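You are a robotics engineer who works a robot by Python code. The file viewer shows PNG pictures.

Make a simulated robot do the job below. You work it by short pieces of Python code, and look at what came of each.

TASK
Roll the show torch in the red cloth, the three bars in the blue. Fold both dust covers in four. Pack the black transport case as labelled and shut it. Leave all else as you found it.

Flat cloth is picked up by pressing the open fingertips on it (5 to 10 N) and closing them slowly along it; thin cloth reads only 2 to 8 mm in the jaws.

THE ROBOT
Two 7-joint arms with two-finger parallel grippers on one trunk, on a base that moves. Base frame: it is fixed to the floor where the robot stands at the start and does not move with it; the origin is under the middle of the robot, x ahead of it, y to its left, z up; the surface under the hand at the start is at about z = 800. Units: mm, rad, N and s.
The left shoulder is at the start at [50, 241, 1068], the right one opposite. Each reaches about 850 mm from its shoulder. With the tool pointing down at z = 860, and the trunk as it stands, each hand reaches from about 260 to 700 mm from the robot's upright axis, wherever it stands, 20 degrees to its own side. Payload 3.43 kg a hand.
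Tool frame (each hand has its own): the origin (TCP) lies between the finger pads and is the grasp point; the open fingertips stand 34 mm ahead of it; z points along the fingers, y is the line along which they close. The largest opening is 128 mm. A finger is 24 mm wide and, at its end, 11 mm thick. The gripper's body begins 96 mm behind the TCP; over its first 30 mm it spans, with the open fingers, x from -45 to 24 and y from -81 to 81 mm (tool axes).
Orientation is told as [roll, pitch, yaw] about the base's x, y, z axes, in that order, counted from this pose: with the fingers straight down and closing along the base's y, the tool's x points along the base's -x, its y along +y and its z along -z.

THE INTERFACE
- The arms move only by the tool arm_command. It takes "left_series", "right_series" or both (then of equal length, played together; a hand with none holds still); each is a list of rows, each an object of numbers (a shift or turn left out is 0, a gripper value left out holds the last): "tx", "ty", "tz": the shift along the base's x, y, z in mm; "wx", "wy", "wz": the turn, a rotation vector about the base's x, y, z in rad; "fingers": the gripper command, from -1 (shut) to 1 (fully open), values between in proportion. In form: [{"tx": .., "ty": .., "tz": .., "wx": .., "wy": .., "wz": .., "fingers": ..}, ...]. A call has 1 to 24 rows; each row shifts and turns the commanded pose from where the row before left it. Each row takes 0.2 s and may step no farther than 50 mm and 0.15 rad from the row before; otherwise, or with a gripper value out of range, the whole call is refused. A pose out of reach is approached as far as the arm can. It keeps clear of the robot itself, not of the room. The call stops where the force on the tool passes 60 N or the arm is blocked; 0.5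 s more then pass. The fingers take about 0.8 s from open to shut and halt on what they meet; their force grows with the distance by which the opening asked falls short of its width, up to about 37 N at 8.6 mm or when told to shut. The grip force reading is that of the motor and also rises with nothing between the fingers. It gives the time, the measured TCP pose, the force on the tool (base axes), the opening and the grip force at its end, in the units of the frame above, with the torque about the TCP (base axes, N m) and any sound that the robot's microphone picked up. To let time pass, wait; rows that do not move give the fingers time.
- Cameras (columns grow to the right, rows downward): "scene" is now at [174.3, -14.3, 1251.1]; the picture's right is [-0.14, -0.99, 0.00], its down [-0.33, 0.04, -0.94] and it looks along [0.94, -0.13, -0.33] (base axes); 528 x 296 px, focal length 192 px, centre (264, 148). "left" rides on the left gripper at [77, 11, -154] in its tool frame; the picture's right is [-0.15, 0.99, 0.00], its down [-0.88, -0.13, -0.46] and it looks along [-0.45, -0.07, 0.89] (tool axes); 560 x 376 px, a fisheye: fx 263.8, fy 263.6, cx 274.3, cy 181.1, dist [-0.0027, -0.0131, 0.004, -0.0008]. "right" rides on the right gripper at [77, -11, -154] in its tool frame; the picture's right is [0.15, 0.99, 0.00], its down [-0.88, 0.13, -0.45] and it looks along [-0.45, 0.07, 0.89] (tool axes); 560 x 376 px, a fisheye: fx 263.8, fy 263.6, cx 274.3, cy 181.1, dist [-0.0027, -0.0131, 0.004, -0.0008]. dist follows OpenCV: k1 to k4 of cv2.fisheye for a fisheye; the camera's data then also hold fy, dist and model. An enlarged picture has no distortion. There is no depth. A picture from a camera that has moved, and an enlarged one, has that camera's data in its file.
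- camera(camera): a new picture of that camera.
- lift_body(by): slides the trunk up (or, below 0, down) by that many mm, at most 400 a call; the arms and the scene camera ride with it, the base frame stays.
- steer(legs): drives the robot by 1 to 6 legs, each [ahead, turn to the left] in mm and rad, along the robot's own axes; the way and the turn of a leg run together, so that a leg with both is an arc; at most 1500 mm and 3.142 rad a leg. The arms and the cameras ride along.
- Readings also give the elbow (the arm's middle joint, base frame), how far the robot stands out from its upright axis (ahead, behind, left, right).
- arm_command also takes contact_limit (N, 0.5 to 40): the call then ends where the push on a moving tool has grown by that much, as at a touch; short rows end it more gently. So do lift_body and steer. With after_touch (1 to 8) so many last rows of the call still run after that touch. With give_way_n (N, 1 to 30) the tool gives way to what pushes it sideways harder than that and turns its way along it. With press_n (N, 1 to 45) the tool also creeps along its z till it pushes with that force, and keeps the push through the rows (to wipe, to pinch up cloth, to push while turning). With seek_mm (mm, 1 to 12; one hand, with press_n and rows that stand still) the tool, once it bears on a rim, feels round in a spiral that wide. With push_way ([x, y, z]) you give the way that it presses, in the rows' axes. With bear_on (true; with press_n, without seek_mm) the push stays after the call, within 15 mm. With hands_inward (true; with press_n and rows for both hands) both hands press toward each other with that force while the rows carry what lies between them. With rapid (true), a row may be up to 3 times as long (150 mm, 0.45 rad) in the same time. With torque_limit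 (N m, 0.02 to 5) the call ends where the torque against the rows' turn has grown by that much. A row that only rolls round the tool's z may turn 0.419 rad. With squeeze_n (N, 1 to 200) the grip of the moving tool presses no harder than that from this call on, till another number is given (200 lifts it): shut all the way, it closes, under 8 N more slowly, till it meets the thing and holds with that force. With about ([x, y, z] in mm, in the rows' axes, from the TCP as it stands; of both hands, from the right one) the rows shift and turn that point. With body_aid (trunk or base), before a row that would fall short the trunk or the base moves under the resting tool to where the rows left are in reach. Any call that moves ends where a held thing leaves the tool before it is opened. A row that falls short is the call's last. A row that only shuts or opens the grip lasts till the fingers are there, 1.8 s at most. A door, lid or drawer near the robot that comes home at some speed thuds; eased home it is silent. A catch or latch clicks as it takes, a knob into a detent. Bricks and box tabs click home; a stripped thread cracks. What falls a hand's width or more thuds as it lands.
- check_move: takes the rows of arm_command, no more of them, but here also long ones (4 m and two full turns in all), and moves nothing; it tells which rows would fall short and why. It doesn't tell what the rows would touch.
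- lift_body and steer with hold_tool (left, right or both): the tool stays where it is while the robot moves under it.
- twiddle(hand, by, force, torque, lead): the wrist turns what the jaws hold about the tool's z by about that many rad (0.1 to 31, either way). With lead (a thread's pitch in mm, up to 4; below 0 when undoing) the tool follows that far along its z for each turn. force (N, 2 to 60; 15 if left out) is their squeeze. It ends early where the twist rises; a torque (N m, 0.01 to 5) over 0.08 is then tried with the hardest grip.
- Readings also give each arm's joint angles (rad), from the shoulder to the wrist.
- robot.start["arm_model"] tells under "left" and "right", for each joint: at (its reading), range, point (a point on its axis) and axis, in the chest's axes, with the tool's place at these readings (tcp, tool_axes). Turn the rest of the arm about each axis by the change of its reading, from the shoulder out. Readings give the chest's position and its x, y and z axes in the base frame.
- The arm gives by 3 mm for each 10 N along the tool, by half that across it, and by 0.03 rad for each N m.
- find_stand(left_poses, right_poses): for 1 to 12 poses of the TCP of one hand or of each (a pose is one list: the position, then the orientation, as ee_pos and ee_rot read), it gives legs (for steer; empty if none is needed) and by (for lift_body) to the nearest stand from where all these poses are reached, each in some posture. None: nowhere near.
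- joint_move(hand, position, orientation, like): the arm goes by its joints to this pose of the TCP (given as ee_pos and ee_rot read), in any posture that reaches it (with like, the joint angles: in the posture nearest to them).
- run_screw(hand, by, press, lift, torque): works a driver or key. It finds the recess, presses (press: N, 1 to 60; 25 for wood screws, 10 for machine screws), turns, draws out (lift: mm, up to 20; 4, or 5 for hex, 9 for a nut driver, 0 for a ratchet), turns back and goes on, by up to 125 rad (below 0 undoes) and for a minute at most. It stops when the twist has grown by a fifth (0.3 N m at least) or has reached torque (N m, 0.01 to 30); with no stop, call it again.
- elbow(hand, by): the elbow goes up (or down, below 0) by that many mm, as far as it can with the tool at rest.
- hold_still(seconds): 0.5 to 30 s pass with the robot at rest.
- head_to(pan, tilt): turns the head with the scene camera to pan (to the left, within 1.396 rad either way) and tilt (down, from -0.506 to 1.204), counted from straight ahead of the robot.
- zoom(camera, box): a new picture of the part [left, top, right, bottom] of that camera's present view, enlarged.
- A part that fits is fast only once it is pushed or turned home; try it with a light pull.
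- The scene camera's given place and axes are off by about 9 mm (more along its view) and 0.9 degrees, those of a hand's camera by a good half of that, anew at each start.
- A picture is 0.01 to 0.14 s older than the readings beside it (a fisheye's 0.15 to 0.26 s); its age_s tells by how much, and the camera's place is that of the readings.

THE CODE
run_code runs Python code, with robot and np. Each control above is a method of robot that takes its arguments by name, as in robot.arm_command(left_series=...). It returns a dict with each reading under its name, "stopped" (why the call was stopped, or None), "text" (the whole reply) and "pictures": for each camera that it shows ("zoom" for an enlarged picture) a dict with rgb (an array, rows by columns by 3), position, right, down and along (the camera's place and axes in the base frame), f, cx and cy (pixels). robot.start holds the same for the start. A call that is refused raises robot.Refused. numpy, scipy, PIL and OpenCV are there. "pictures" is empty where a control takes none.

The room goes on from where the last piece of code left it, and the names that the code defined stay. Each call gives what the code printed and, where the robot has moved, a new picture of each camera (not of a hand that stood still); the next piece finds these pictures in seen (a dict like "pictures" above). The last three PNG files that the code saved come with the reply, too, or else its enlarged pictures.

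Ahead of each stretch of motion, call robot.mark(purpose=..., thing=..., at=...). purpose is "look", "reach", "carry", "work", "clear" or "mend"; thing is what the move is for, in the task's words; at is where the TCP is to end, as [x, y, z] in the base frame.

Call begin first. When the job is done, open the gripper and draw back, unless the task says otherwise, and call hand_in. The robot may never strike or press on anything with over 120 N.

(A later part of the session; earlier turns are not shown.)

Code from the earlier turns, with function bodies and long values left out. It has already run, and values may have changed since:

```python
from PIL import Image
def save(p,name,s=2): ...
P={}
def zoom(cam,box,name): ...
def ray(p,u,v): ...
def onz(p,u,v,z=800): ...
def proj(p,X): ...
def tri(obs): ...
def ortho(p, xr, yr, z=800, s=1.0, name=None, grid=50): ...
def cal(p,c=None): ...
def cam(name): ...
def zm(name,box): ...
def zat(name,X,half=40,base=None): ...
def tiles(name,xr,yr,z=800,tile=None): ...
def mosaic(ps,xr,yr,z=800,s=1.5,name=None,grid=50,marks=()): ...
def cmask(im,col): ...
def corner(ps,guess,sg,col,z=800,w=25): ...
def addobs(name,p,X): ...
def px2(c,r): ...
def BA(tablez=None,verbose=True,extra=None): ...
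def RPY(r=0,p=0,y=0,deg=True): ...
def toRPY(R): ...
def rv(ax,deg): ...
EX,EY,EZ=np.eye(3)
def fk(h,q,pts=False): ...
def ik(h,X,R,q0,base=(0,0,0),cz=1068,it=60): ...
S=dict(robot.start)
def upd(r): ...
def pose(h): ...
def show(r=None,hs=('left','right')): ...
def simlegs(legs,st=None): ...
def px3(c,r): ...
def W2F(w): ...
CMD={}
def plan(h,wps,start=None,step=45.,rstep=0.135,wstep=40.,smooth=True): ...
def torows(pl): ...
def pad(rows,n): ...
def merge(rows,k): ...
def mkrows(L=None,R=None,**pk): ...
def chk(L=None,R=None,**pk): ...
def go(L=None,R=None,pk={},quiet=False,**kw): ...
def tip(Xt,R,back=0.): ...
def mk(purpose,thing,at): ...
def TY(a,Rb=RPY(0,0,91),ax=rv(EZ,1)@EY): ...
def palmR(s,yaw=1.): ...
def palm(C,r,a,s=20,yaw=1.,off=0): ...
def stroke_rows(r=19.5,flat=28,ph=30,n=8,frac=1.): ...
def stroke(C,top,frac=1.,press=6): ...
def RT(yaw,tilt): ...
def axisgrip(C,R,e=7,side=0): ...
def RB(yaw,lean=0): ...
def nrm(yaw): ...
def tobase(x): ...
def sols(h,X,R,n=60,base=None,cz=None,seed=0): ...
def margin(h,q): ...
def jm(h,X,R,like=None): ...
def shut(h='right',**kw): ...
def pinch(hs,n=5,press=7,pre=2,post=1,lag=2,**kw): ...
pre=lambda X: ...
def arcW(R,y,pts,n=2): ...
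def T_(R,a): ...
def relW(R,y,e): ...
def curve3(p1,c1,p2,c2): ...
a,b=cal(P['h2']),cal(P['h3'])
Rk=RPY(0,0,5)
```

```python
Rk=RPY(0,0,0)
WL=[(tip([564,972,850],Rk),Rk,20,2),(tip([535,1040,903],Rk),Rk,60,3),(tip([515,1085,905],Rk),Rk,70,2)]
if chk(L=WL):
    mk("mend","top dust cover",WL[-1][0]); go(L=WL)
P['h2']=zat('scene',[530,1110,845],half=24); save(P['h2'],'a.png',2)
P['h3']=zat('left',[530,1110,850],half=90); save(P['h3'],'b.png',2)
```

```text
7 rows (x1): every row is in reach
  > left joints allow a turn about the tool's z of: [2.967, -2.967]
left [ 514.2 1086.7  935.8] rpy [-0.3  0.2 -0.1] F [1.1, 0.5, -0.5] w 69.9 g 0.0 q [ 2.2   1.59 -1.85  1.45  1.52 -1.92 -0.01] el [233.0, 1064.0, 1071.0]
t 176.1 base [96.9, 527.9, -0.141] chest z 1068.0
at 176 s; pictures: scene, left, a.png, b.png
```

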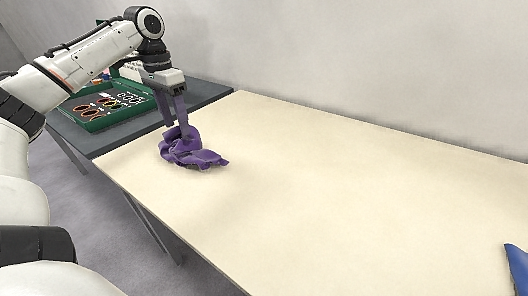

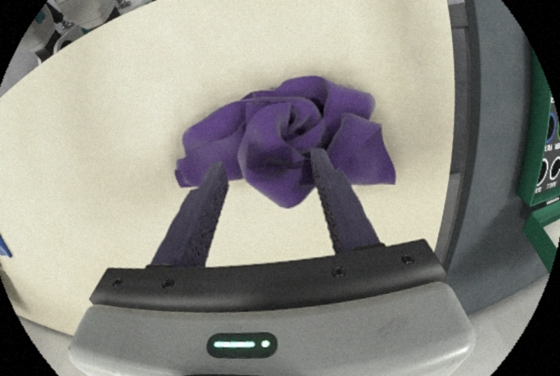

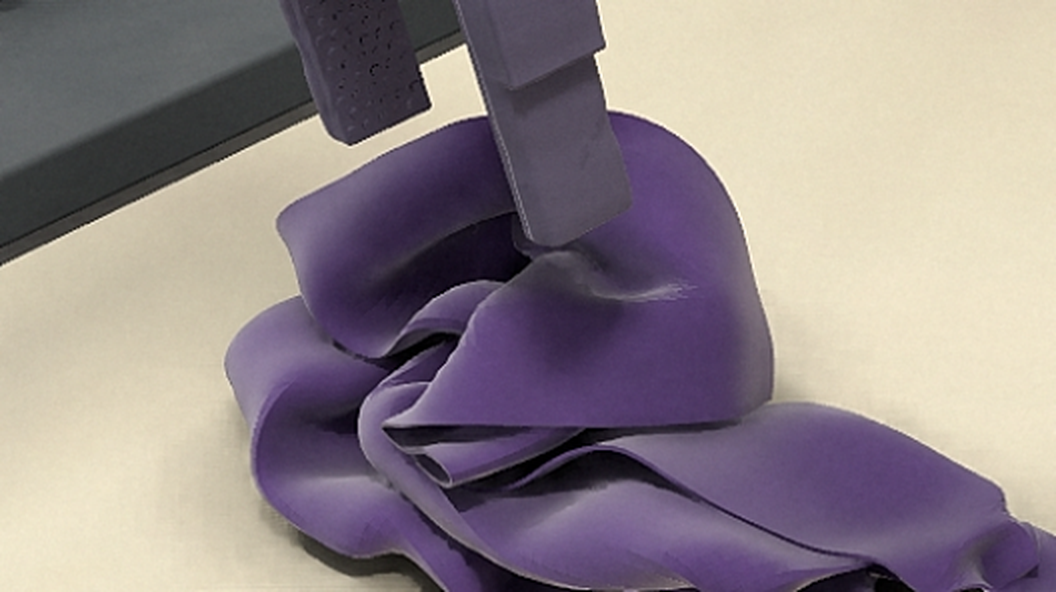

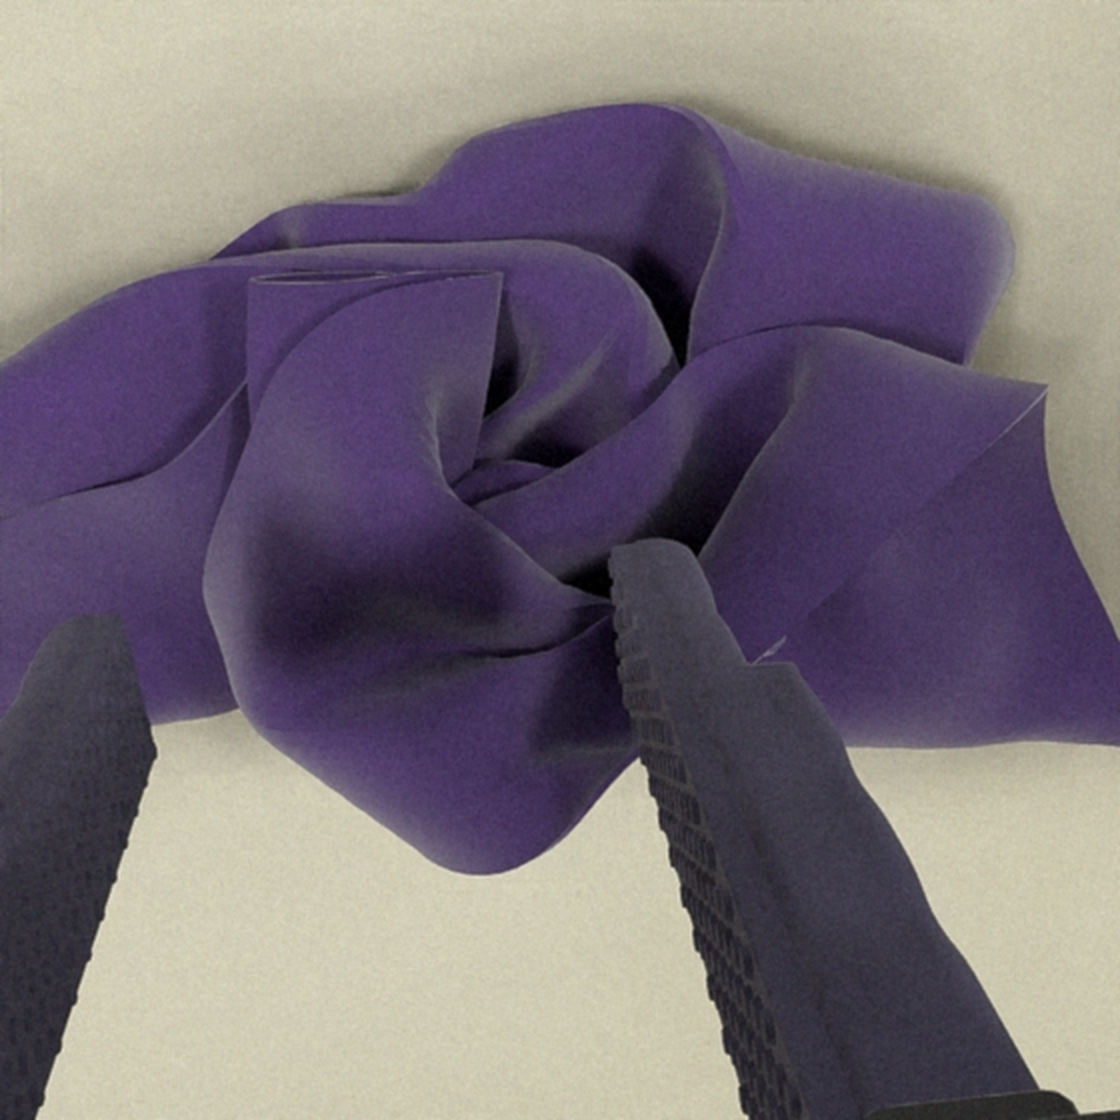

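```python
a,b=cal(P['h2']),cal(P['h3'])
print('c1',tri([(a,383/2,428/2),(b,251,136.5)]))
print('c3',tri([(a,277/2,218/2),(b,523.5,192.5)]))
P['h4']=zm('left',[310,95,420,205]); 
def sv(p,name,s=2,g=0.7):
    im=Image.fromarray(np.asarray(p['rgb']).astype(np.uint8)); im=im.resize((im.width*s,im.height*s),Image.LANCZOS)
    Image.fromarray((255*(np.asarray(im)/255.)**g).astype(np.uint8)).save(name)
sv(P['h4'],'a.png')
mosaic([cam('left'),P['h3'],P['h4']],(440,620),(1020,1260),z=850,s=4.5,name='b.png',grid=10)
print(onz(cal(cam('left')),395,183,802))
```

```text
c1 (array([ 479.26870487, 1111.00156071,  831.65253924]), [2.9, 2.9])
c3 (array([ 510.02482482, 1202.43784539,  844.94994427]), [3.6, 3.6])
[ 603.41153161 1241.55863641  802.        ]
at 176 s; pictures: a.png, b.png
```

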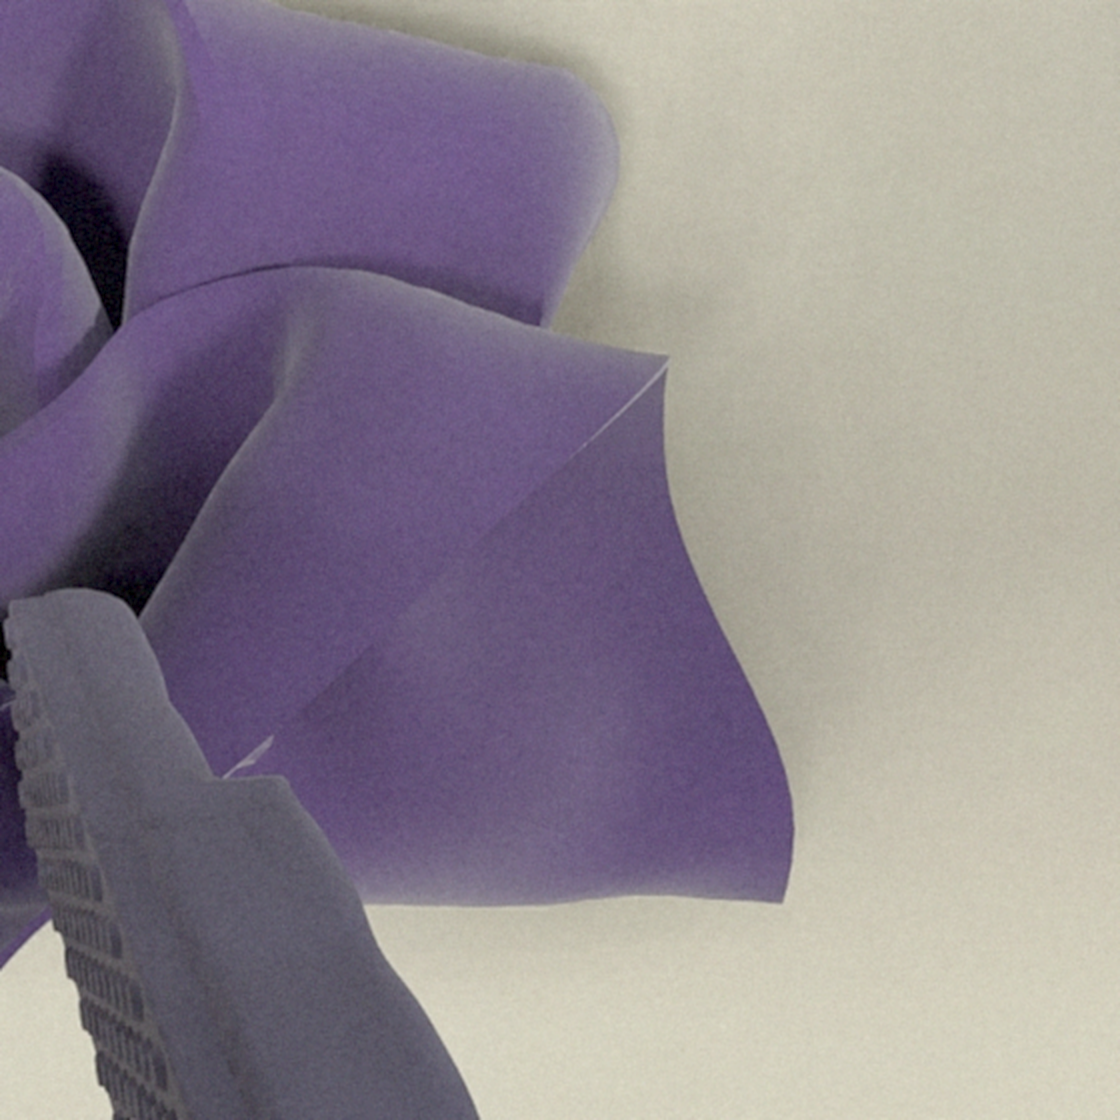

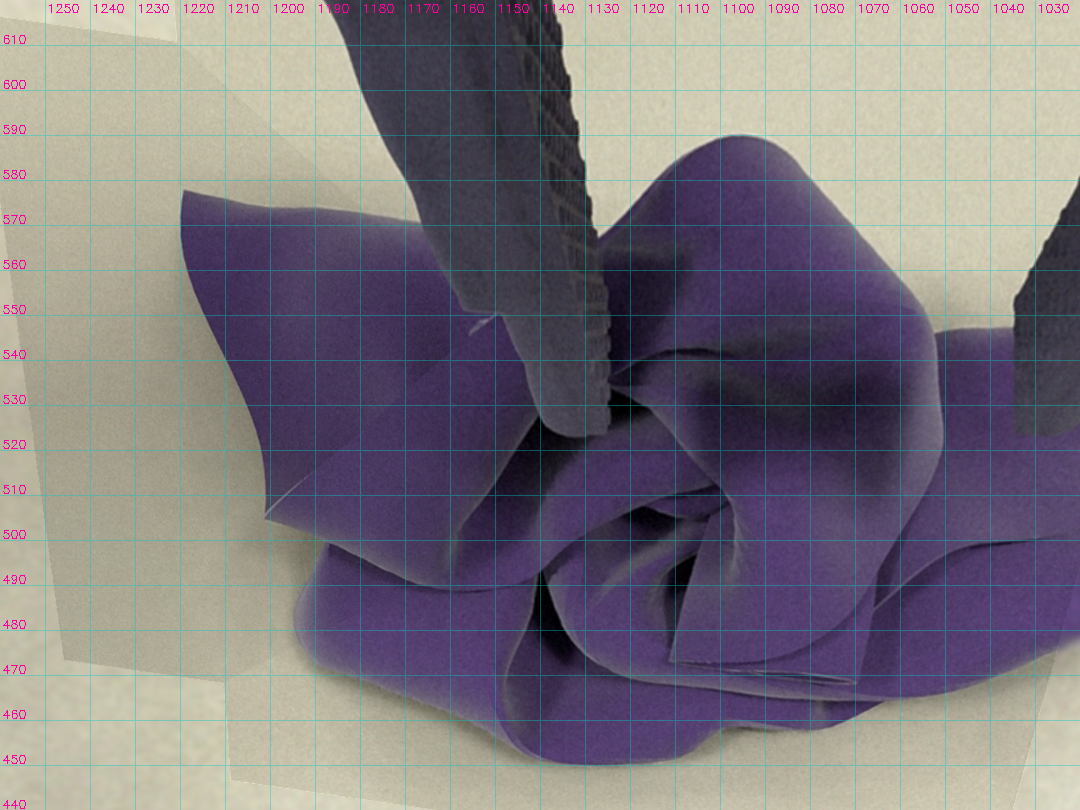

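```python
Rk=RPY(0,0,-51); G=np.array([525,1181,0.])
WL=[(tip(G+[-2,-15,890],Rk),Rk,52),(tip(G+[0,0,860],Rk),Rk,52,1),(tip(G+[0,0,826],Rk),Rk,52,2)]
def tl(R,a,d=(1,0,0)):
    "lean so that the fingers point toward d by a degrees"
    return rv(np.cross(EZ,d),-a)@R
WU=[([525,1170,960],tl(Rk,12,(1,.6,0)),0),([530,1120,1130],tl(Rk,40,(1,.4,0)),0)]
WV=[([550,900,1280],tl(Rk,58),0),([560,680,1310],tl(Rk,65,(1,-.3,0)),0)]
if chk(L=WL+WU) and chk(L=WL+WU+WV):
    mk("reach","top dust cover",WL[-1][0]); go(L=WL,quiet=True)
    r=upd(robot.arm_command(left_series=[dict(fingers=W2F(w),tz=-0.1) for w in (38,24,10,0,0,0,0)])); CMD['left']=0; show(r,['left'])
    if S['left_width']>1:
        mk("carry","top dust cover, lifted to hang",WV[-1][0]); go(L=WU)
sv(zat('scene',[530,1110,930],half=60),'a.png',2,0.85)
```

```text
17 rows (x1): every row is in reach
28 rows (x2): every row is in reach
  > left joints allow a turn about the tool's z of: [1.745, -4.189]
left [ 525.2 1181.1  859.3] rpy [  0.   -0.3 -50.9] F [0.0, 0.8, 2.0] w 2.3 g 6.8 q [ 1.96  1.53 -1.88  1.05  1.55 -1.64 -1.24] el [250.0, 1061.0, 1074.0]
t 186.3 base [96.9, 527.9, -0.141] chest z 1068.0
  > left joints allow a turn about the tool's z of: [1.92, -3.84]
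left [ 529.9 1119.4 1130.1] rpy [ 38.7 -10.6 -54.7] F [-1.2, -1.4, -0.8] w 2.3 g 7.0 q [ 2.23  1.65 -1.29  1.66  1.25 -1.87 -0.96] el [212.0, 1067.0, 1069.0]
t 188.2 base [97.0, 527.9, -0.141] chest z 1067.9
at 189 s; pictures: scene, left, a.png
```

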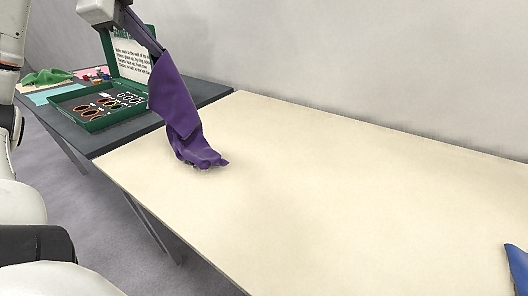

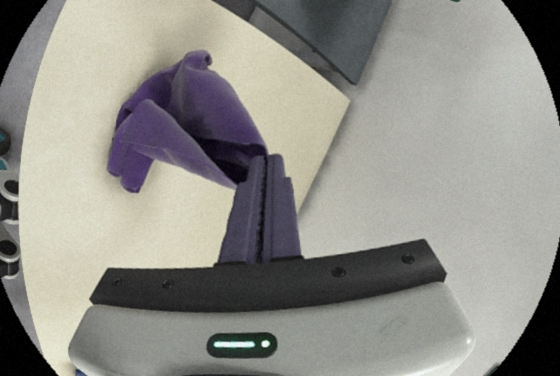

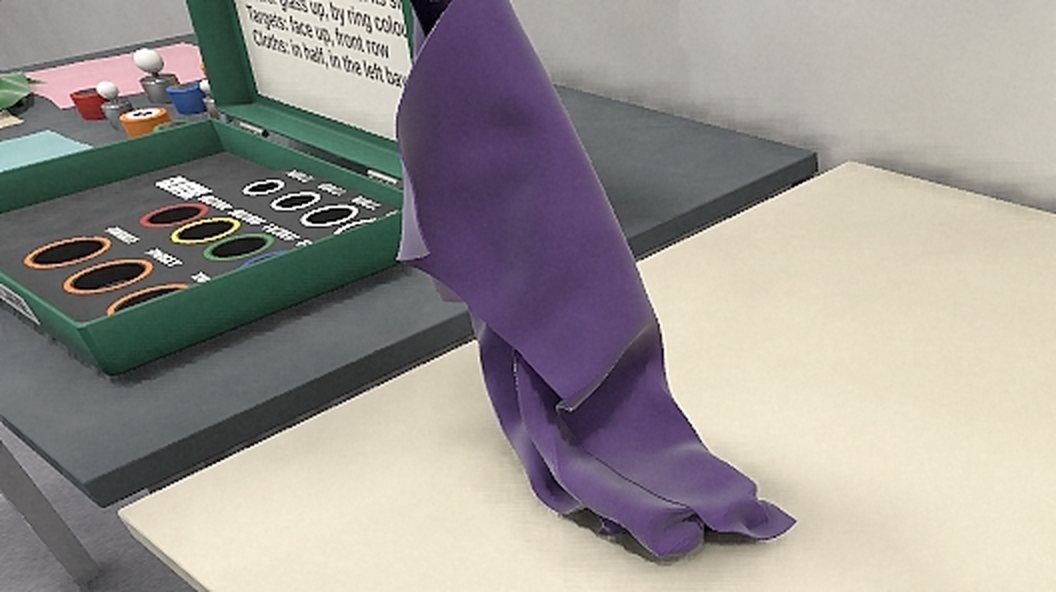

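```python
print(r['text'])
sv(zm('left',[90,30,290,230]),'a.png',2)
sv(zat('scene',[520,1060,850],half=30),'b.png',2)
```

```text
clock: 186.3
left_ee_pos: [525.2, 1181.1, 859.3]
left_ee_rot: [0.0, -0.005, -0.888]
left_force: [0.0, 0.8, 2.0]
left_torque: [-0.2, -0.08, 0.16]
left_width: 2.3
left_grip_force: 6.8
left_joint angles: [1.958, 1.534, -1.88, 1.054, 1.55, -1.642, -1.236]
left_elbow: [250.0, 1061.0, 1074.0]
right_ee_pos: [470.0, 329.2, 939.9]
right_ee_rot: [-0.005, -0.002, 1.395]
right_force: [-0.7, 1.3, 1.7]
right_torque: [-0.22, -0.35, -0.42]
right_width: 50.2
right_grip_force: 0.1
right_joint angles: [2.155, 0.66, -1.906, 1.953, 2.005, -1.445, -0.339]
right_elbow: [305.0, 78.0, 1204.0]
left joints allow a turn about the tool's z of: [1.745, -4.189]
trunk travel left (down, up): [-239.0, 162.0]
robot x, y, heading: [96.9, 527.9, -0.141]
stands out: [460.0, 280.0, 790.0, 480.0]
chest position: [96.2, 526.5, 1068.0]
chest axes: [[0.9909, -0.1346, 0.0], [0.1346, 0.9909, 0.0], [0.0, 0.0, 1.0]]
head pan, tilt: [0.749, 0.649]
at 191 s; pictures: a.png, b.png
```

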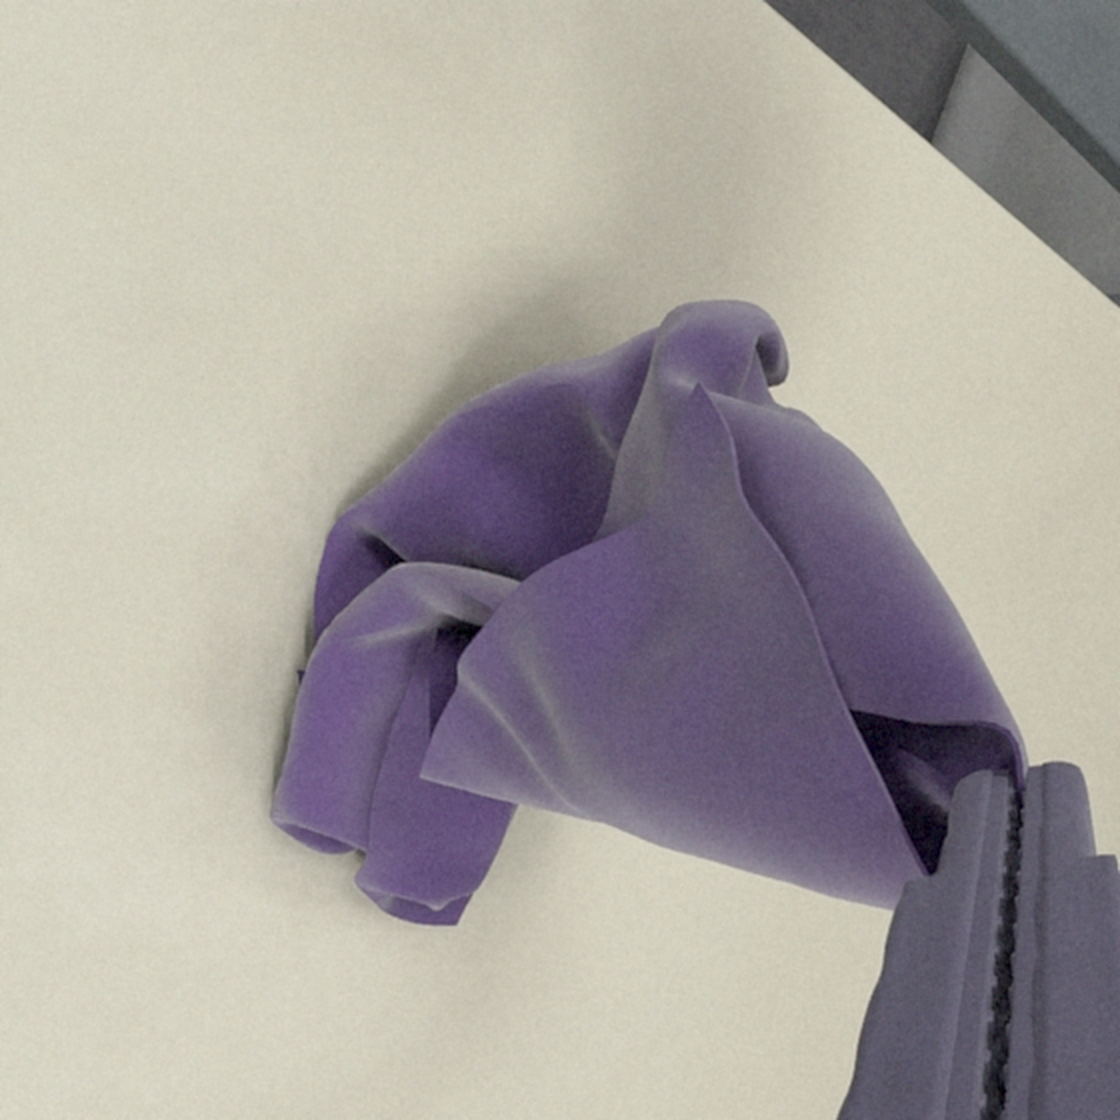

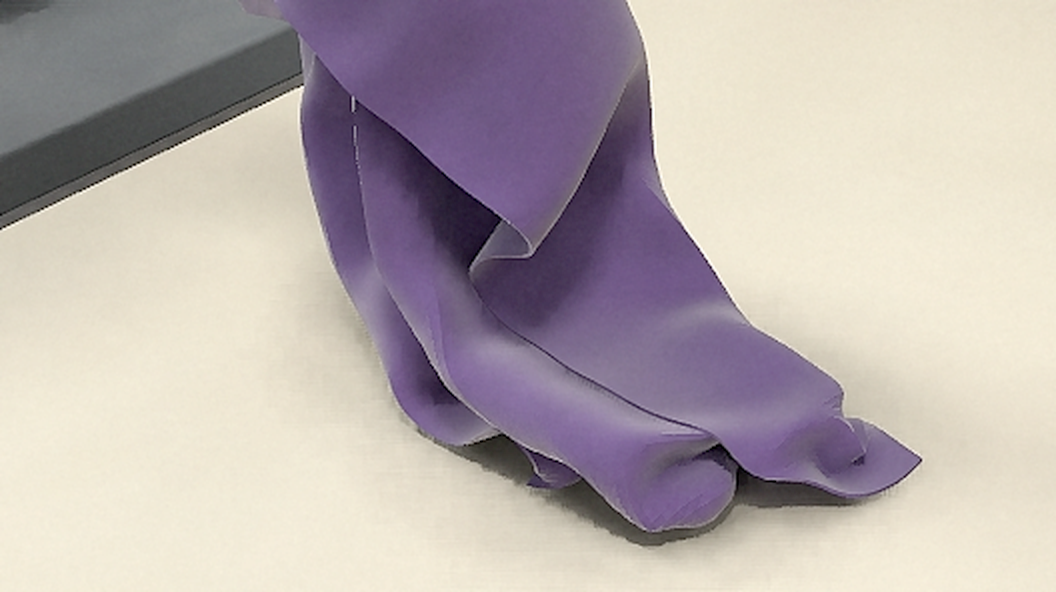

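```python
WV=[([535,1050,1290],tl(Rk,56,(1,.2,0)),0),([550,880,1340],tl(Rk,64),0),([560,680,1340],tl(Rk,68,(1,-.3,0)),0)]
if chk(L=WV):
    mk("carry","top dust cover, lifted to hang",WV[-1][0]); go(L=WV,pk=dict(step=35))
    r=upd(robot.hold_still(seconds=1.0)); show(r,['left'])
sv(cam('scene'),'a.png',2,0.85)
```

```text
13 rows (x1): every row is in reach
  > left joints allow a turn about the tool's z of: [3.142, -2.793]
left [ 559.7  680.1 1338.8] rpy [ 54.7 -49.9 -77.9] F [0.5, 0.3, 0.3] w 2.3 g 7.4 q [ 2.29  0.85 -1.04  1.86  1.41 -1.7   0.25] el [364.0, 957.0, 1218.0]
t 194.7 base [97.0, 527.9, -0.141] chest z 1067.8
left [ 559.6  680.6 1339. ] rpy [ 54.8 -49.9 -78.1] F [1.0, -0.1, 0.2] w 2.3 g 7.2 q [ 2.28  0.85 -1.04  1.86  1.41 -1.7   0.25] el [364.0, 958.0, 1217.0]
t 195.8 base [97.0, 527.9, -0.141] chest z 1067.8
at 196 s; pictures: scene, left, a.png
```

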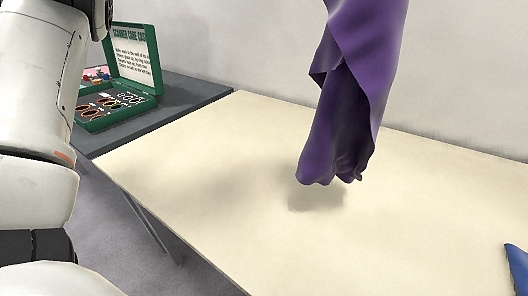

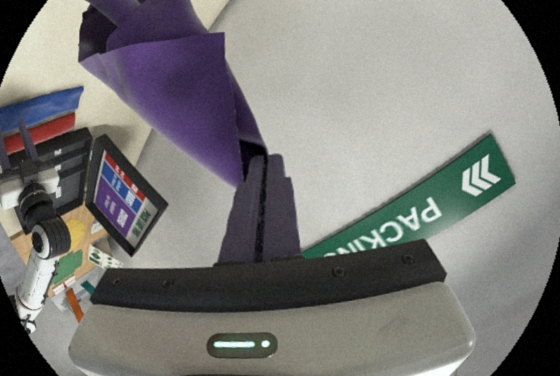

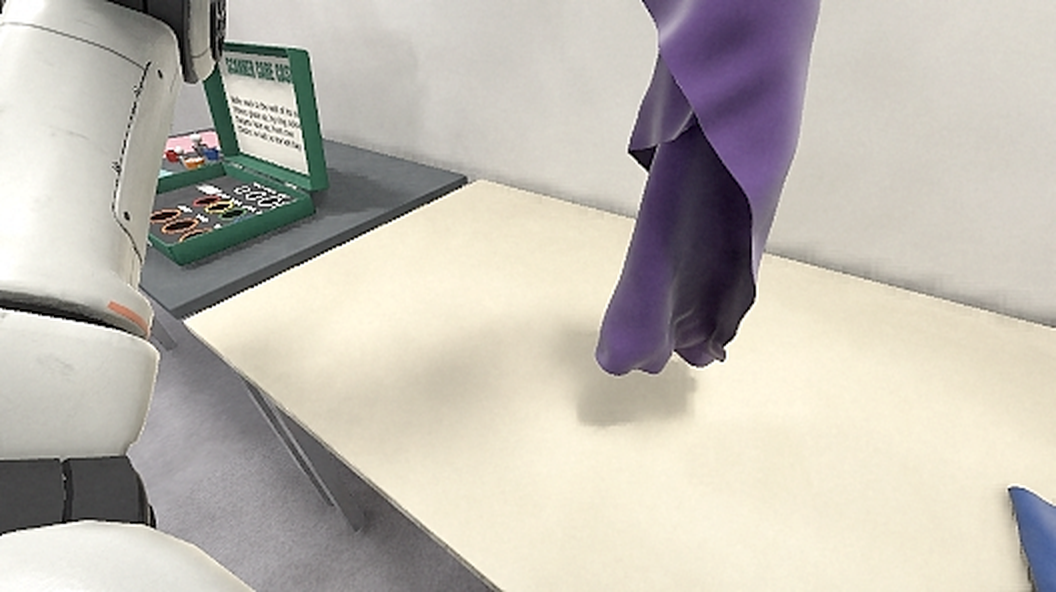

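```python
sv(zm('left',[0,60,200,340]),'a.png',2,0.8)
sv(cam('right'),'b.png',2,0.8)
sv(zm('scene',[280,0,420,200]),'c.png',3,0.7)
```

```text
at 200 s; pictures: a.png, b.png, c.png
```

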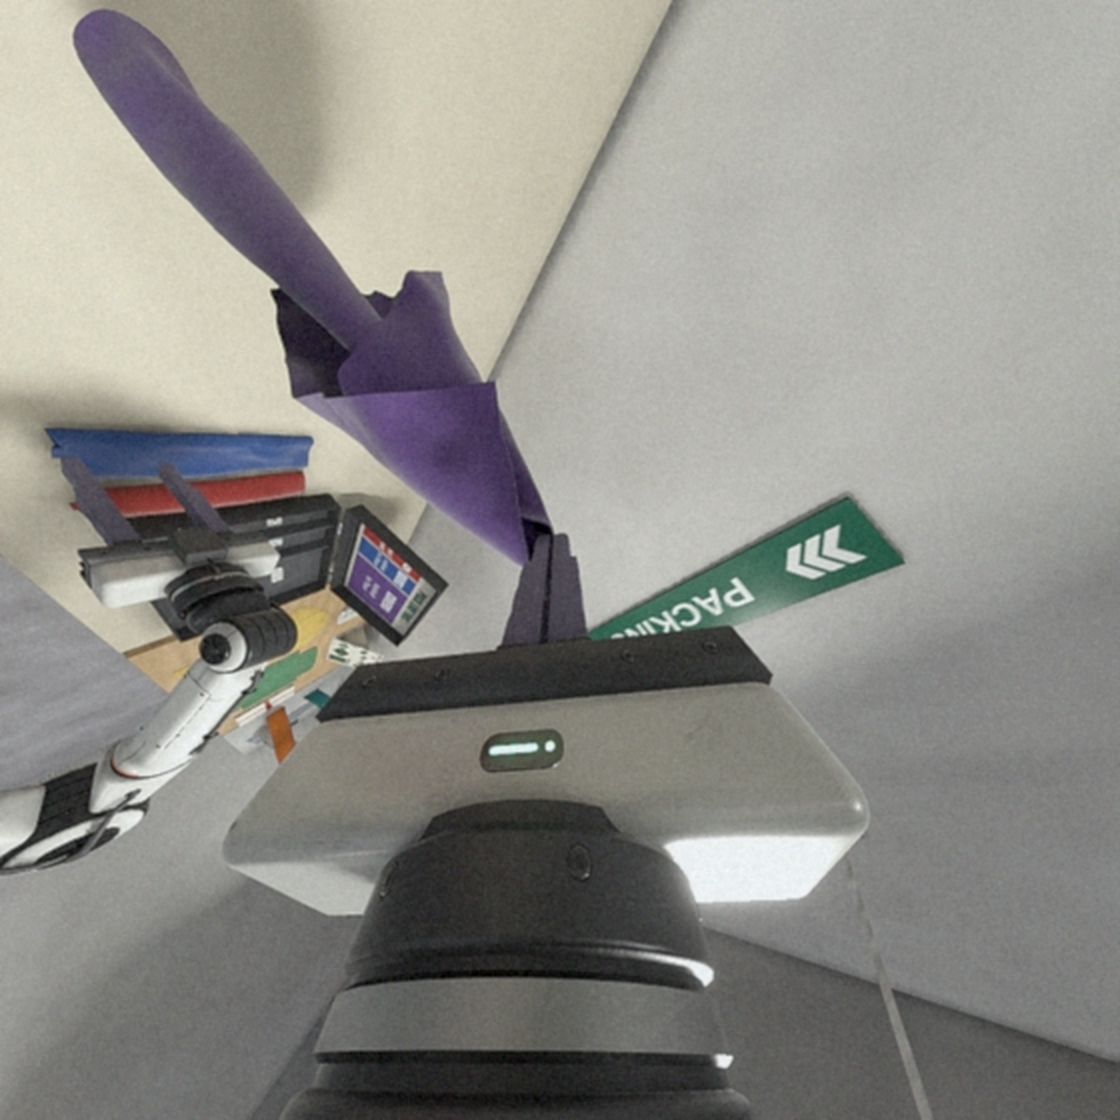

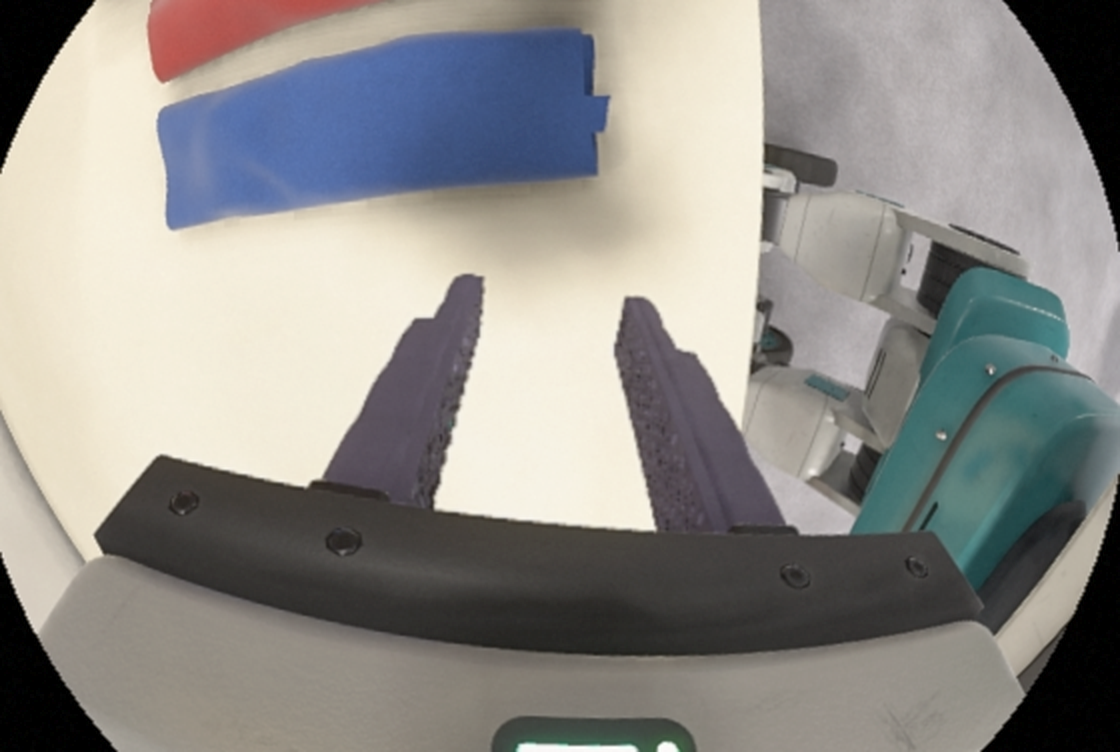

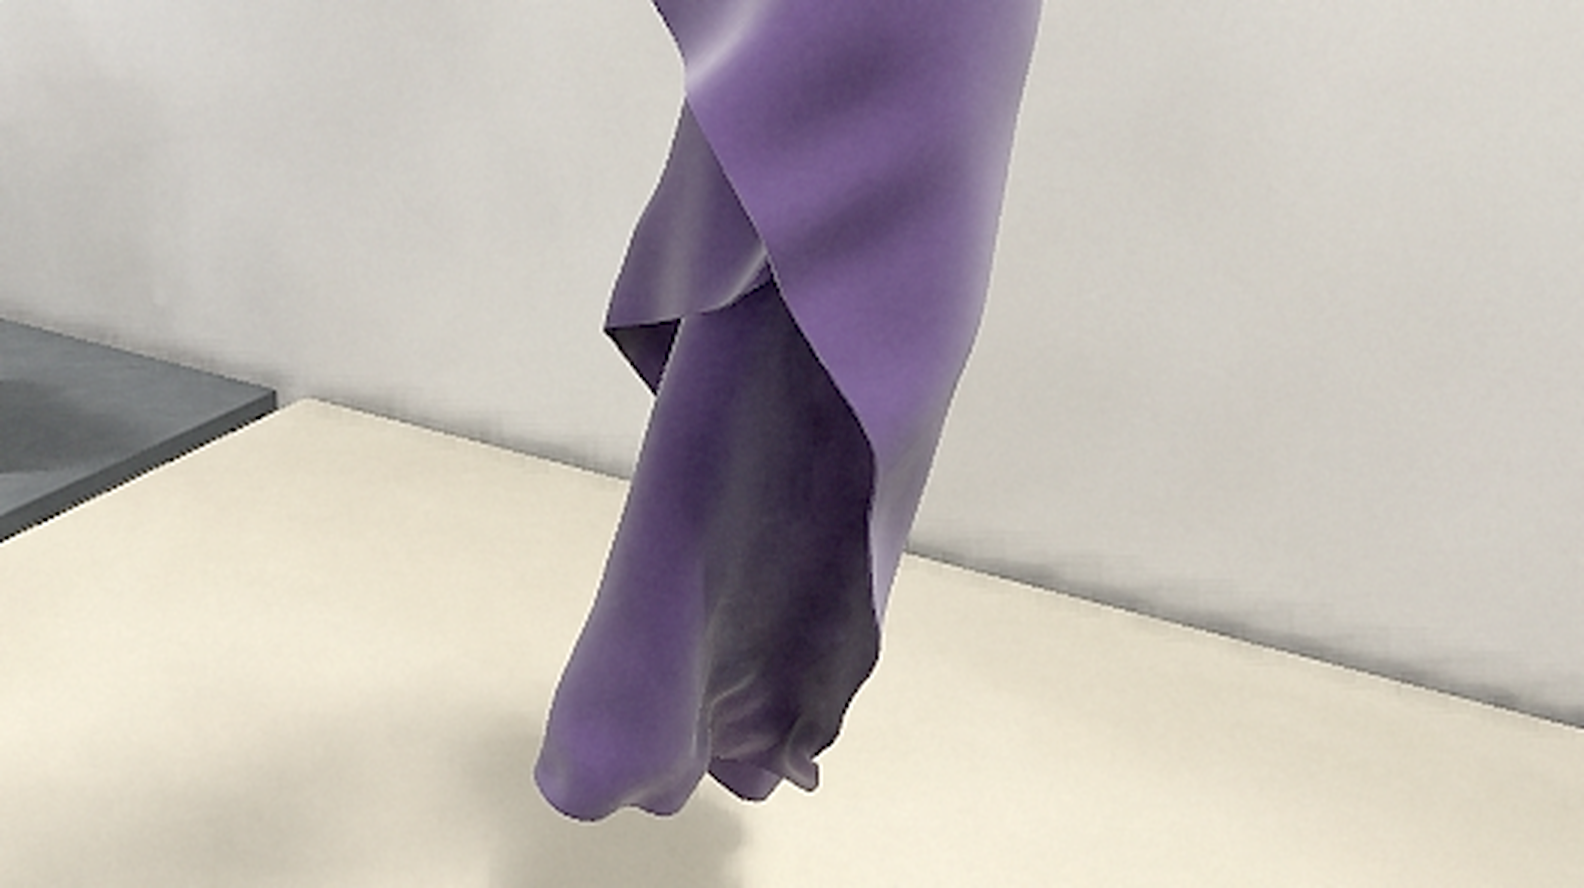

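```python
mk("look","corners of the hanging dust cover",S['left_ee_pos'])
r=upd(robot.head_to(pan=0.55,tilt=0.3))
P['g0']=cam('scene'); sv(P['g0'],'a.png',2,0.85)
P['g1']=zat('scene',[575,670,1130],half=70); sv(P['g1'],'b.png',2,0.7)
P['g2']=zm('left',[60,0,300,200]); sv(P['g2'],'c.png',2,0.7)
```

```text
at 201 s; pictures: scene, a.png, b.png, c.png
```

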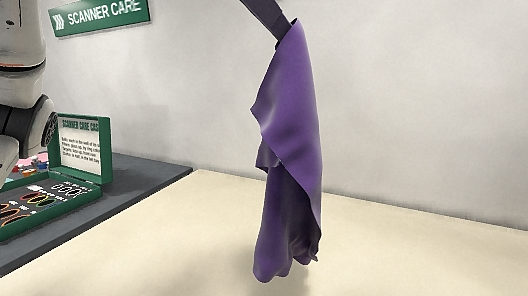

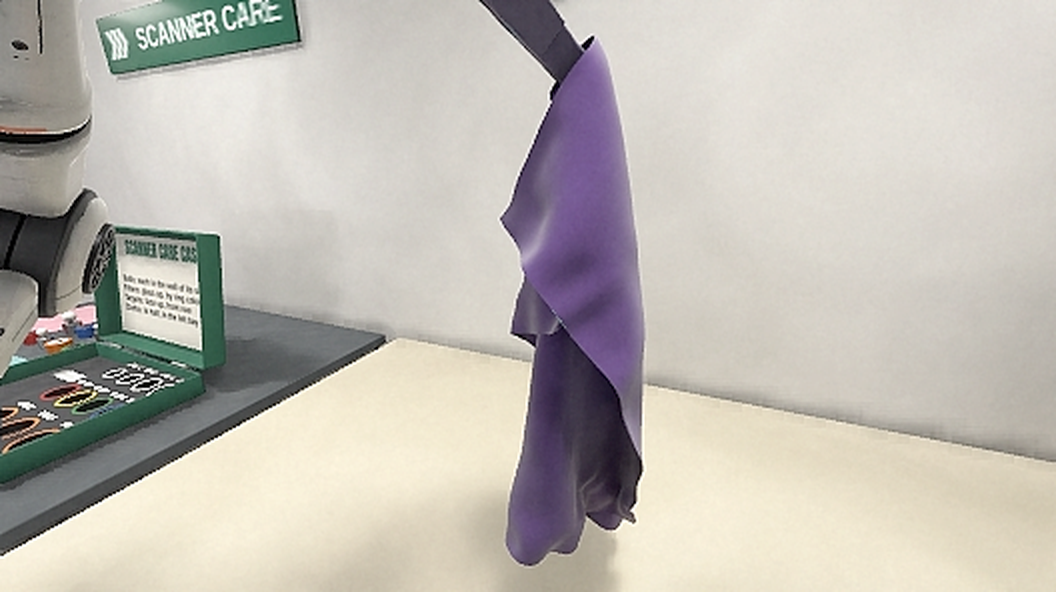

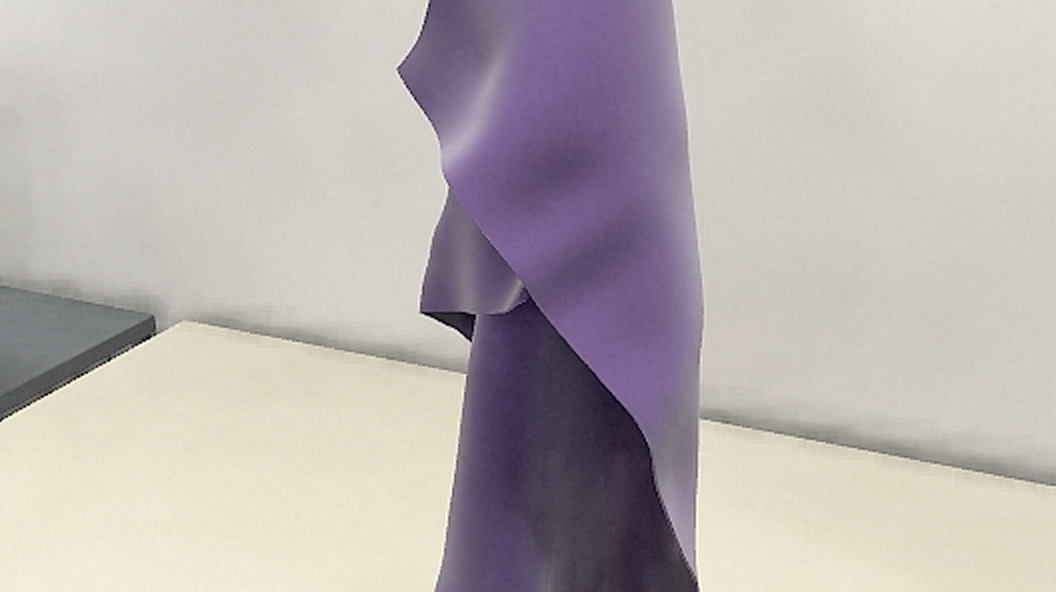

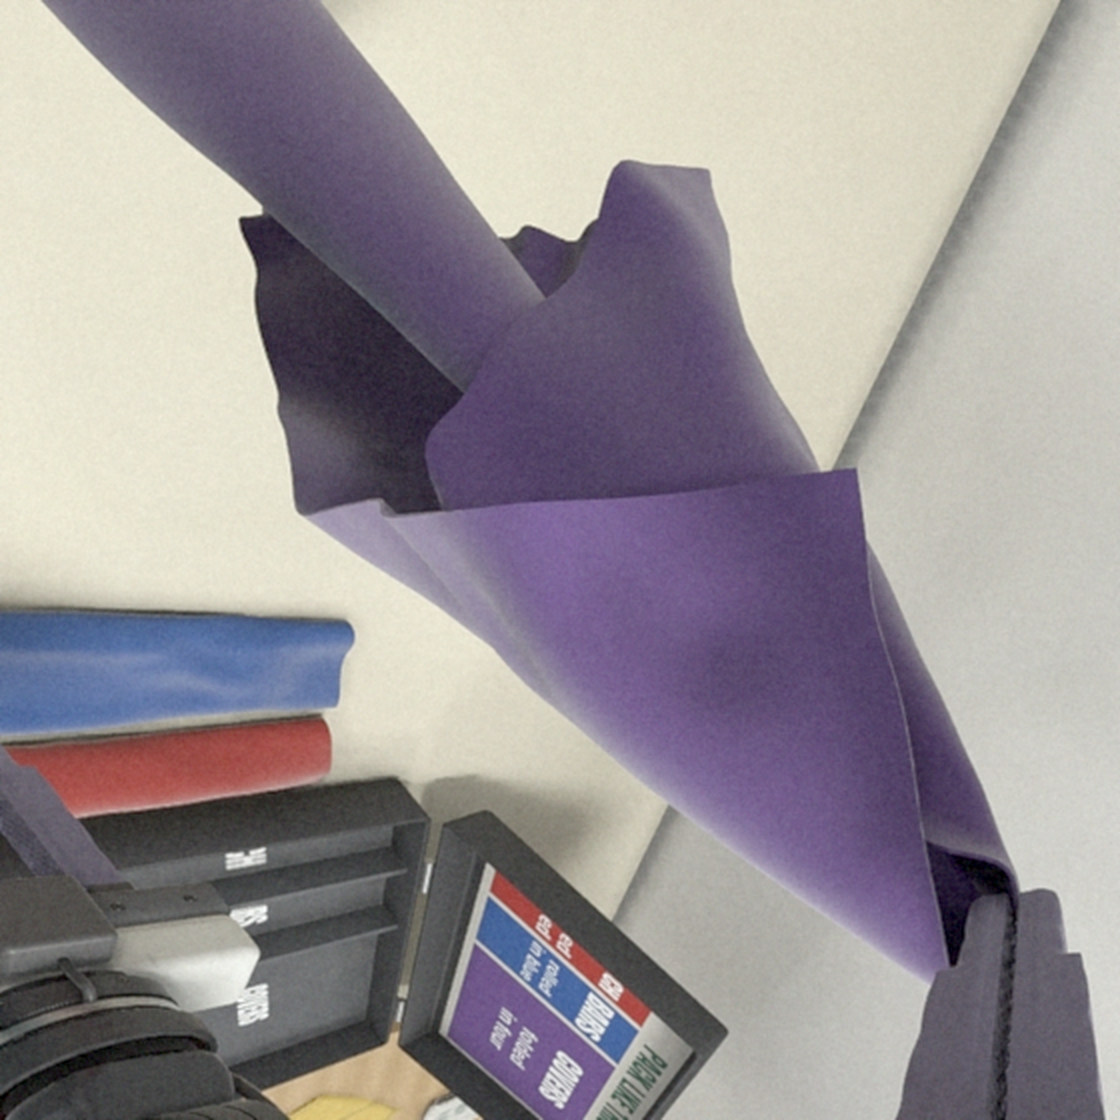

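```python
a,b,g=cal(P['g1']),cal(P['g2']),cal(P['g0'])
print('P',tri([(a,199,34.5),(b,428,234)]))
print('foldtip',tri([(a,210.5,156),(b,311.5,80)]))
print('R',tri([(g,317,261),(b,120,109)]))
print('upper edge'); 
for X,e in curve3(a,np.array([(410,53),(422,30),(428,2)])/2,b,np.array([(856,468),(866,550),(885,650),(910,750),(925,850),(945,960)])/2): print(X.round(1),e)
print('lower edge')
for X,e in curve3(a,np.array([(415,95),(435,130),(445,175),(490,235),(560,325),(635,420),(660,490),(695,575)])/2,b,np.array([(856,468),(760,480),(600,497),(450,510),(390,513),(380,500),(298,512),(280,420),(258,310),(240,218)])/2): print(X.round(1),e)
print('tips',pose('left')[0]+34*pose('left')[1][:,2])
```

```text
P (array([ 575.66070216,  727.12799912, 1219.1357461 ]), [0.5, 0.5])
foldtip (array([ 590.05830018,  725.84529201, 1108.32920178]), [0.2, 0.2])
R (array([596.87358164, 595.50162122, 928.41069208]), [1.9, 1.9])
upper edge
[ 575.7  722.1 1225.1] [0.1, 0.1]
[ 574.1  715.8 1234.3] [0.1, 0.1]
[ 570.6  711.3 1244.9] [0.1, 0.1]
lower edge
[ 564.   714.1 1210.7] [0.0, 0.0]
[ 552.   699.9 1200.2] [0.1, 0.1]
[ 521.9  681.9 1191.5] [0.1, 0.1]
[ 518.8  664.5 1173.7] [0.0, 0.0]
[ 527.2  642.1 1142.5] [0.0, 0.0]
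[ 527.2  615.  1112.9] [0.0, 0.0]
[ 541.1  606.9 1079. ] [0.0, 0.0]
[ 561.1  593.7 1031.2] [0.2, 0.2]
tips [ 589.87175115  671.6508302  1326.36934513]
at 201 s; pictures: none, as the robot has not moved
```

```python
for uv in [(240,218),(262,212),(505,238),(525,228),(575,240)]: print(onz(b,uv[0]/2,uv[1]/2,920).round(0))
def frame(z,xhint):
    z=np.array(z,float); z/=np.linalg.norm(z); x=np.array(xhint,float); x=x-z*(x@z); x/=np.linalg.norm(x)
    return np.array([x,np.cross(z,x),z]).T
Rc_=np.array([597,595.5,928.]); d=np.array([0.35,0.93,-0.12]); Rh=frame(d,[0,0,-1])
WR=[(tip(Rc_+[0,0,25]-Rh[:,2]*110,Rh),Rh,44)]
if chk(R=WR):
    mk("reach","low corner of the hanging cover",tip(Rc_,Rh)); go(R=WR)
    P['g3']=zat('right',Rc_+[0,20,20],half=70); sv(P['g3'],'a.png',2,0.7)
    P['g4']=zat('scene',Rc_+[0,20,20],half=25); sv(P['g4'],'b.png',2,0.7)
```

```text
[602. 590. 920.]
[609. 595. 920.]
[692. 623. 920.]
[700. 630. 920.]
[722. 635. 920.]
11 rows (x1): every row is in reach
  > right joints allow a turn about the tool's z of: [4.363, -2.269]
right [546.8 461.2 970.2] rpy [  2.9 -83.2  66.9] F [-0.4, -0.9, 4.5] w 44.1 g 0.0 q [ 1.17  0.94 -1.32  2.01  2.47 -0.35 -1.16] el [264.0, 19.0, 996.0]
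t 204.4 base [96.9, 527.9, -0.141] chest z 1068.1
at 204 s; pictures: scene, right, a.png, b.png
```

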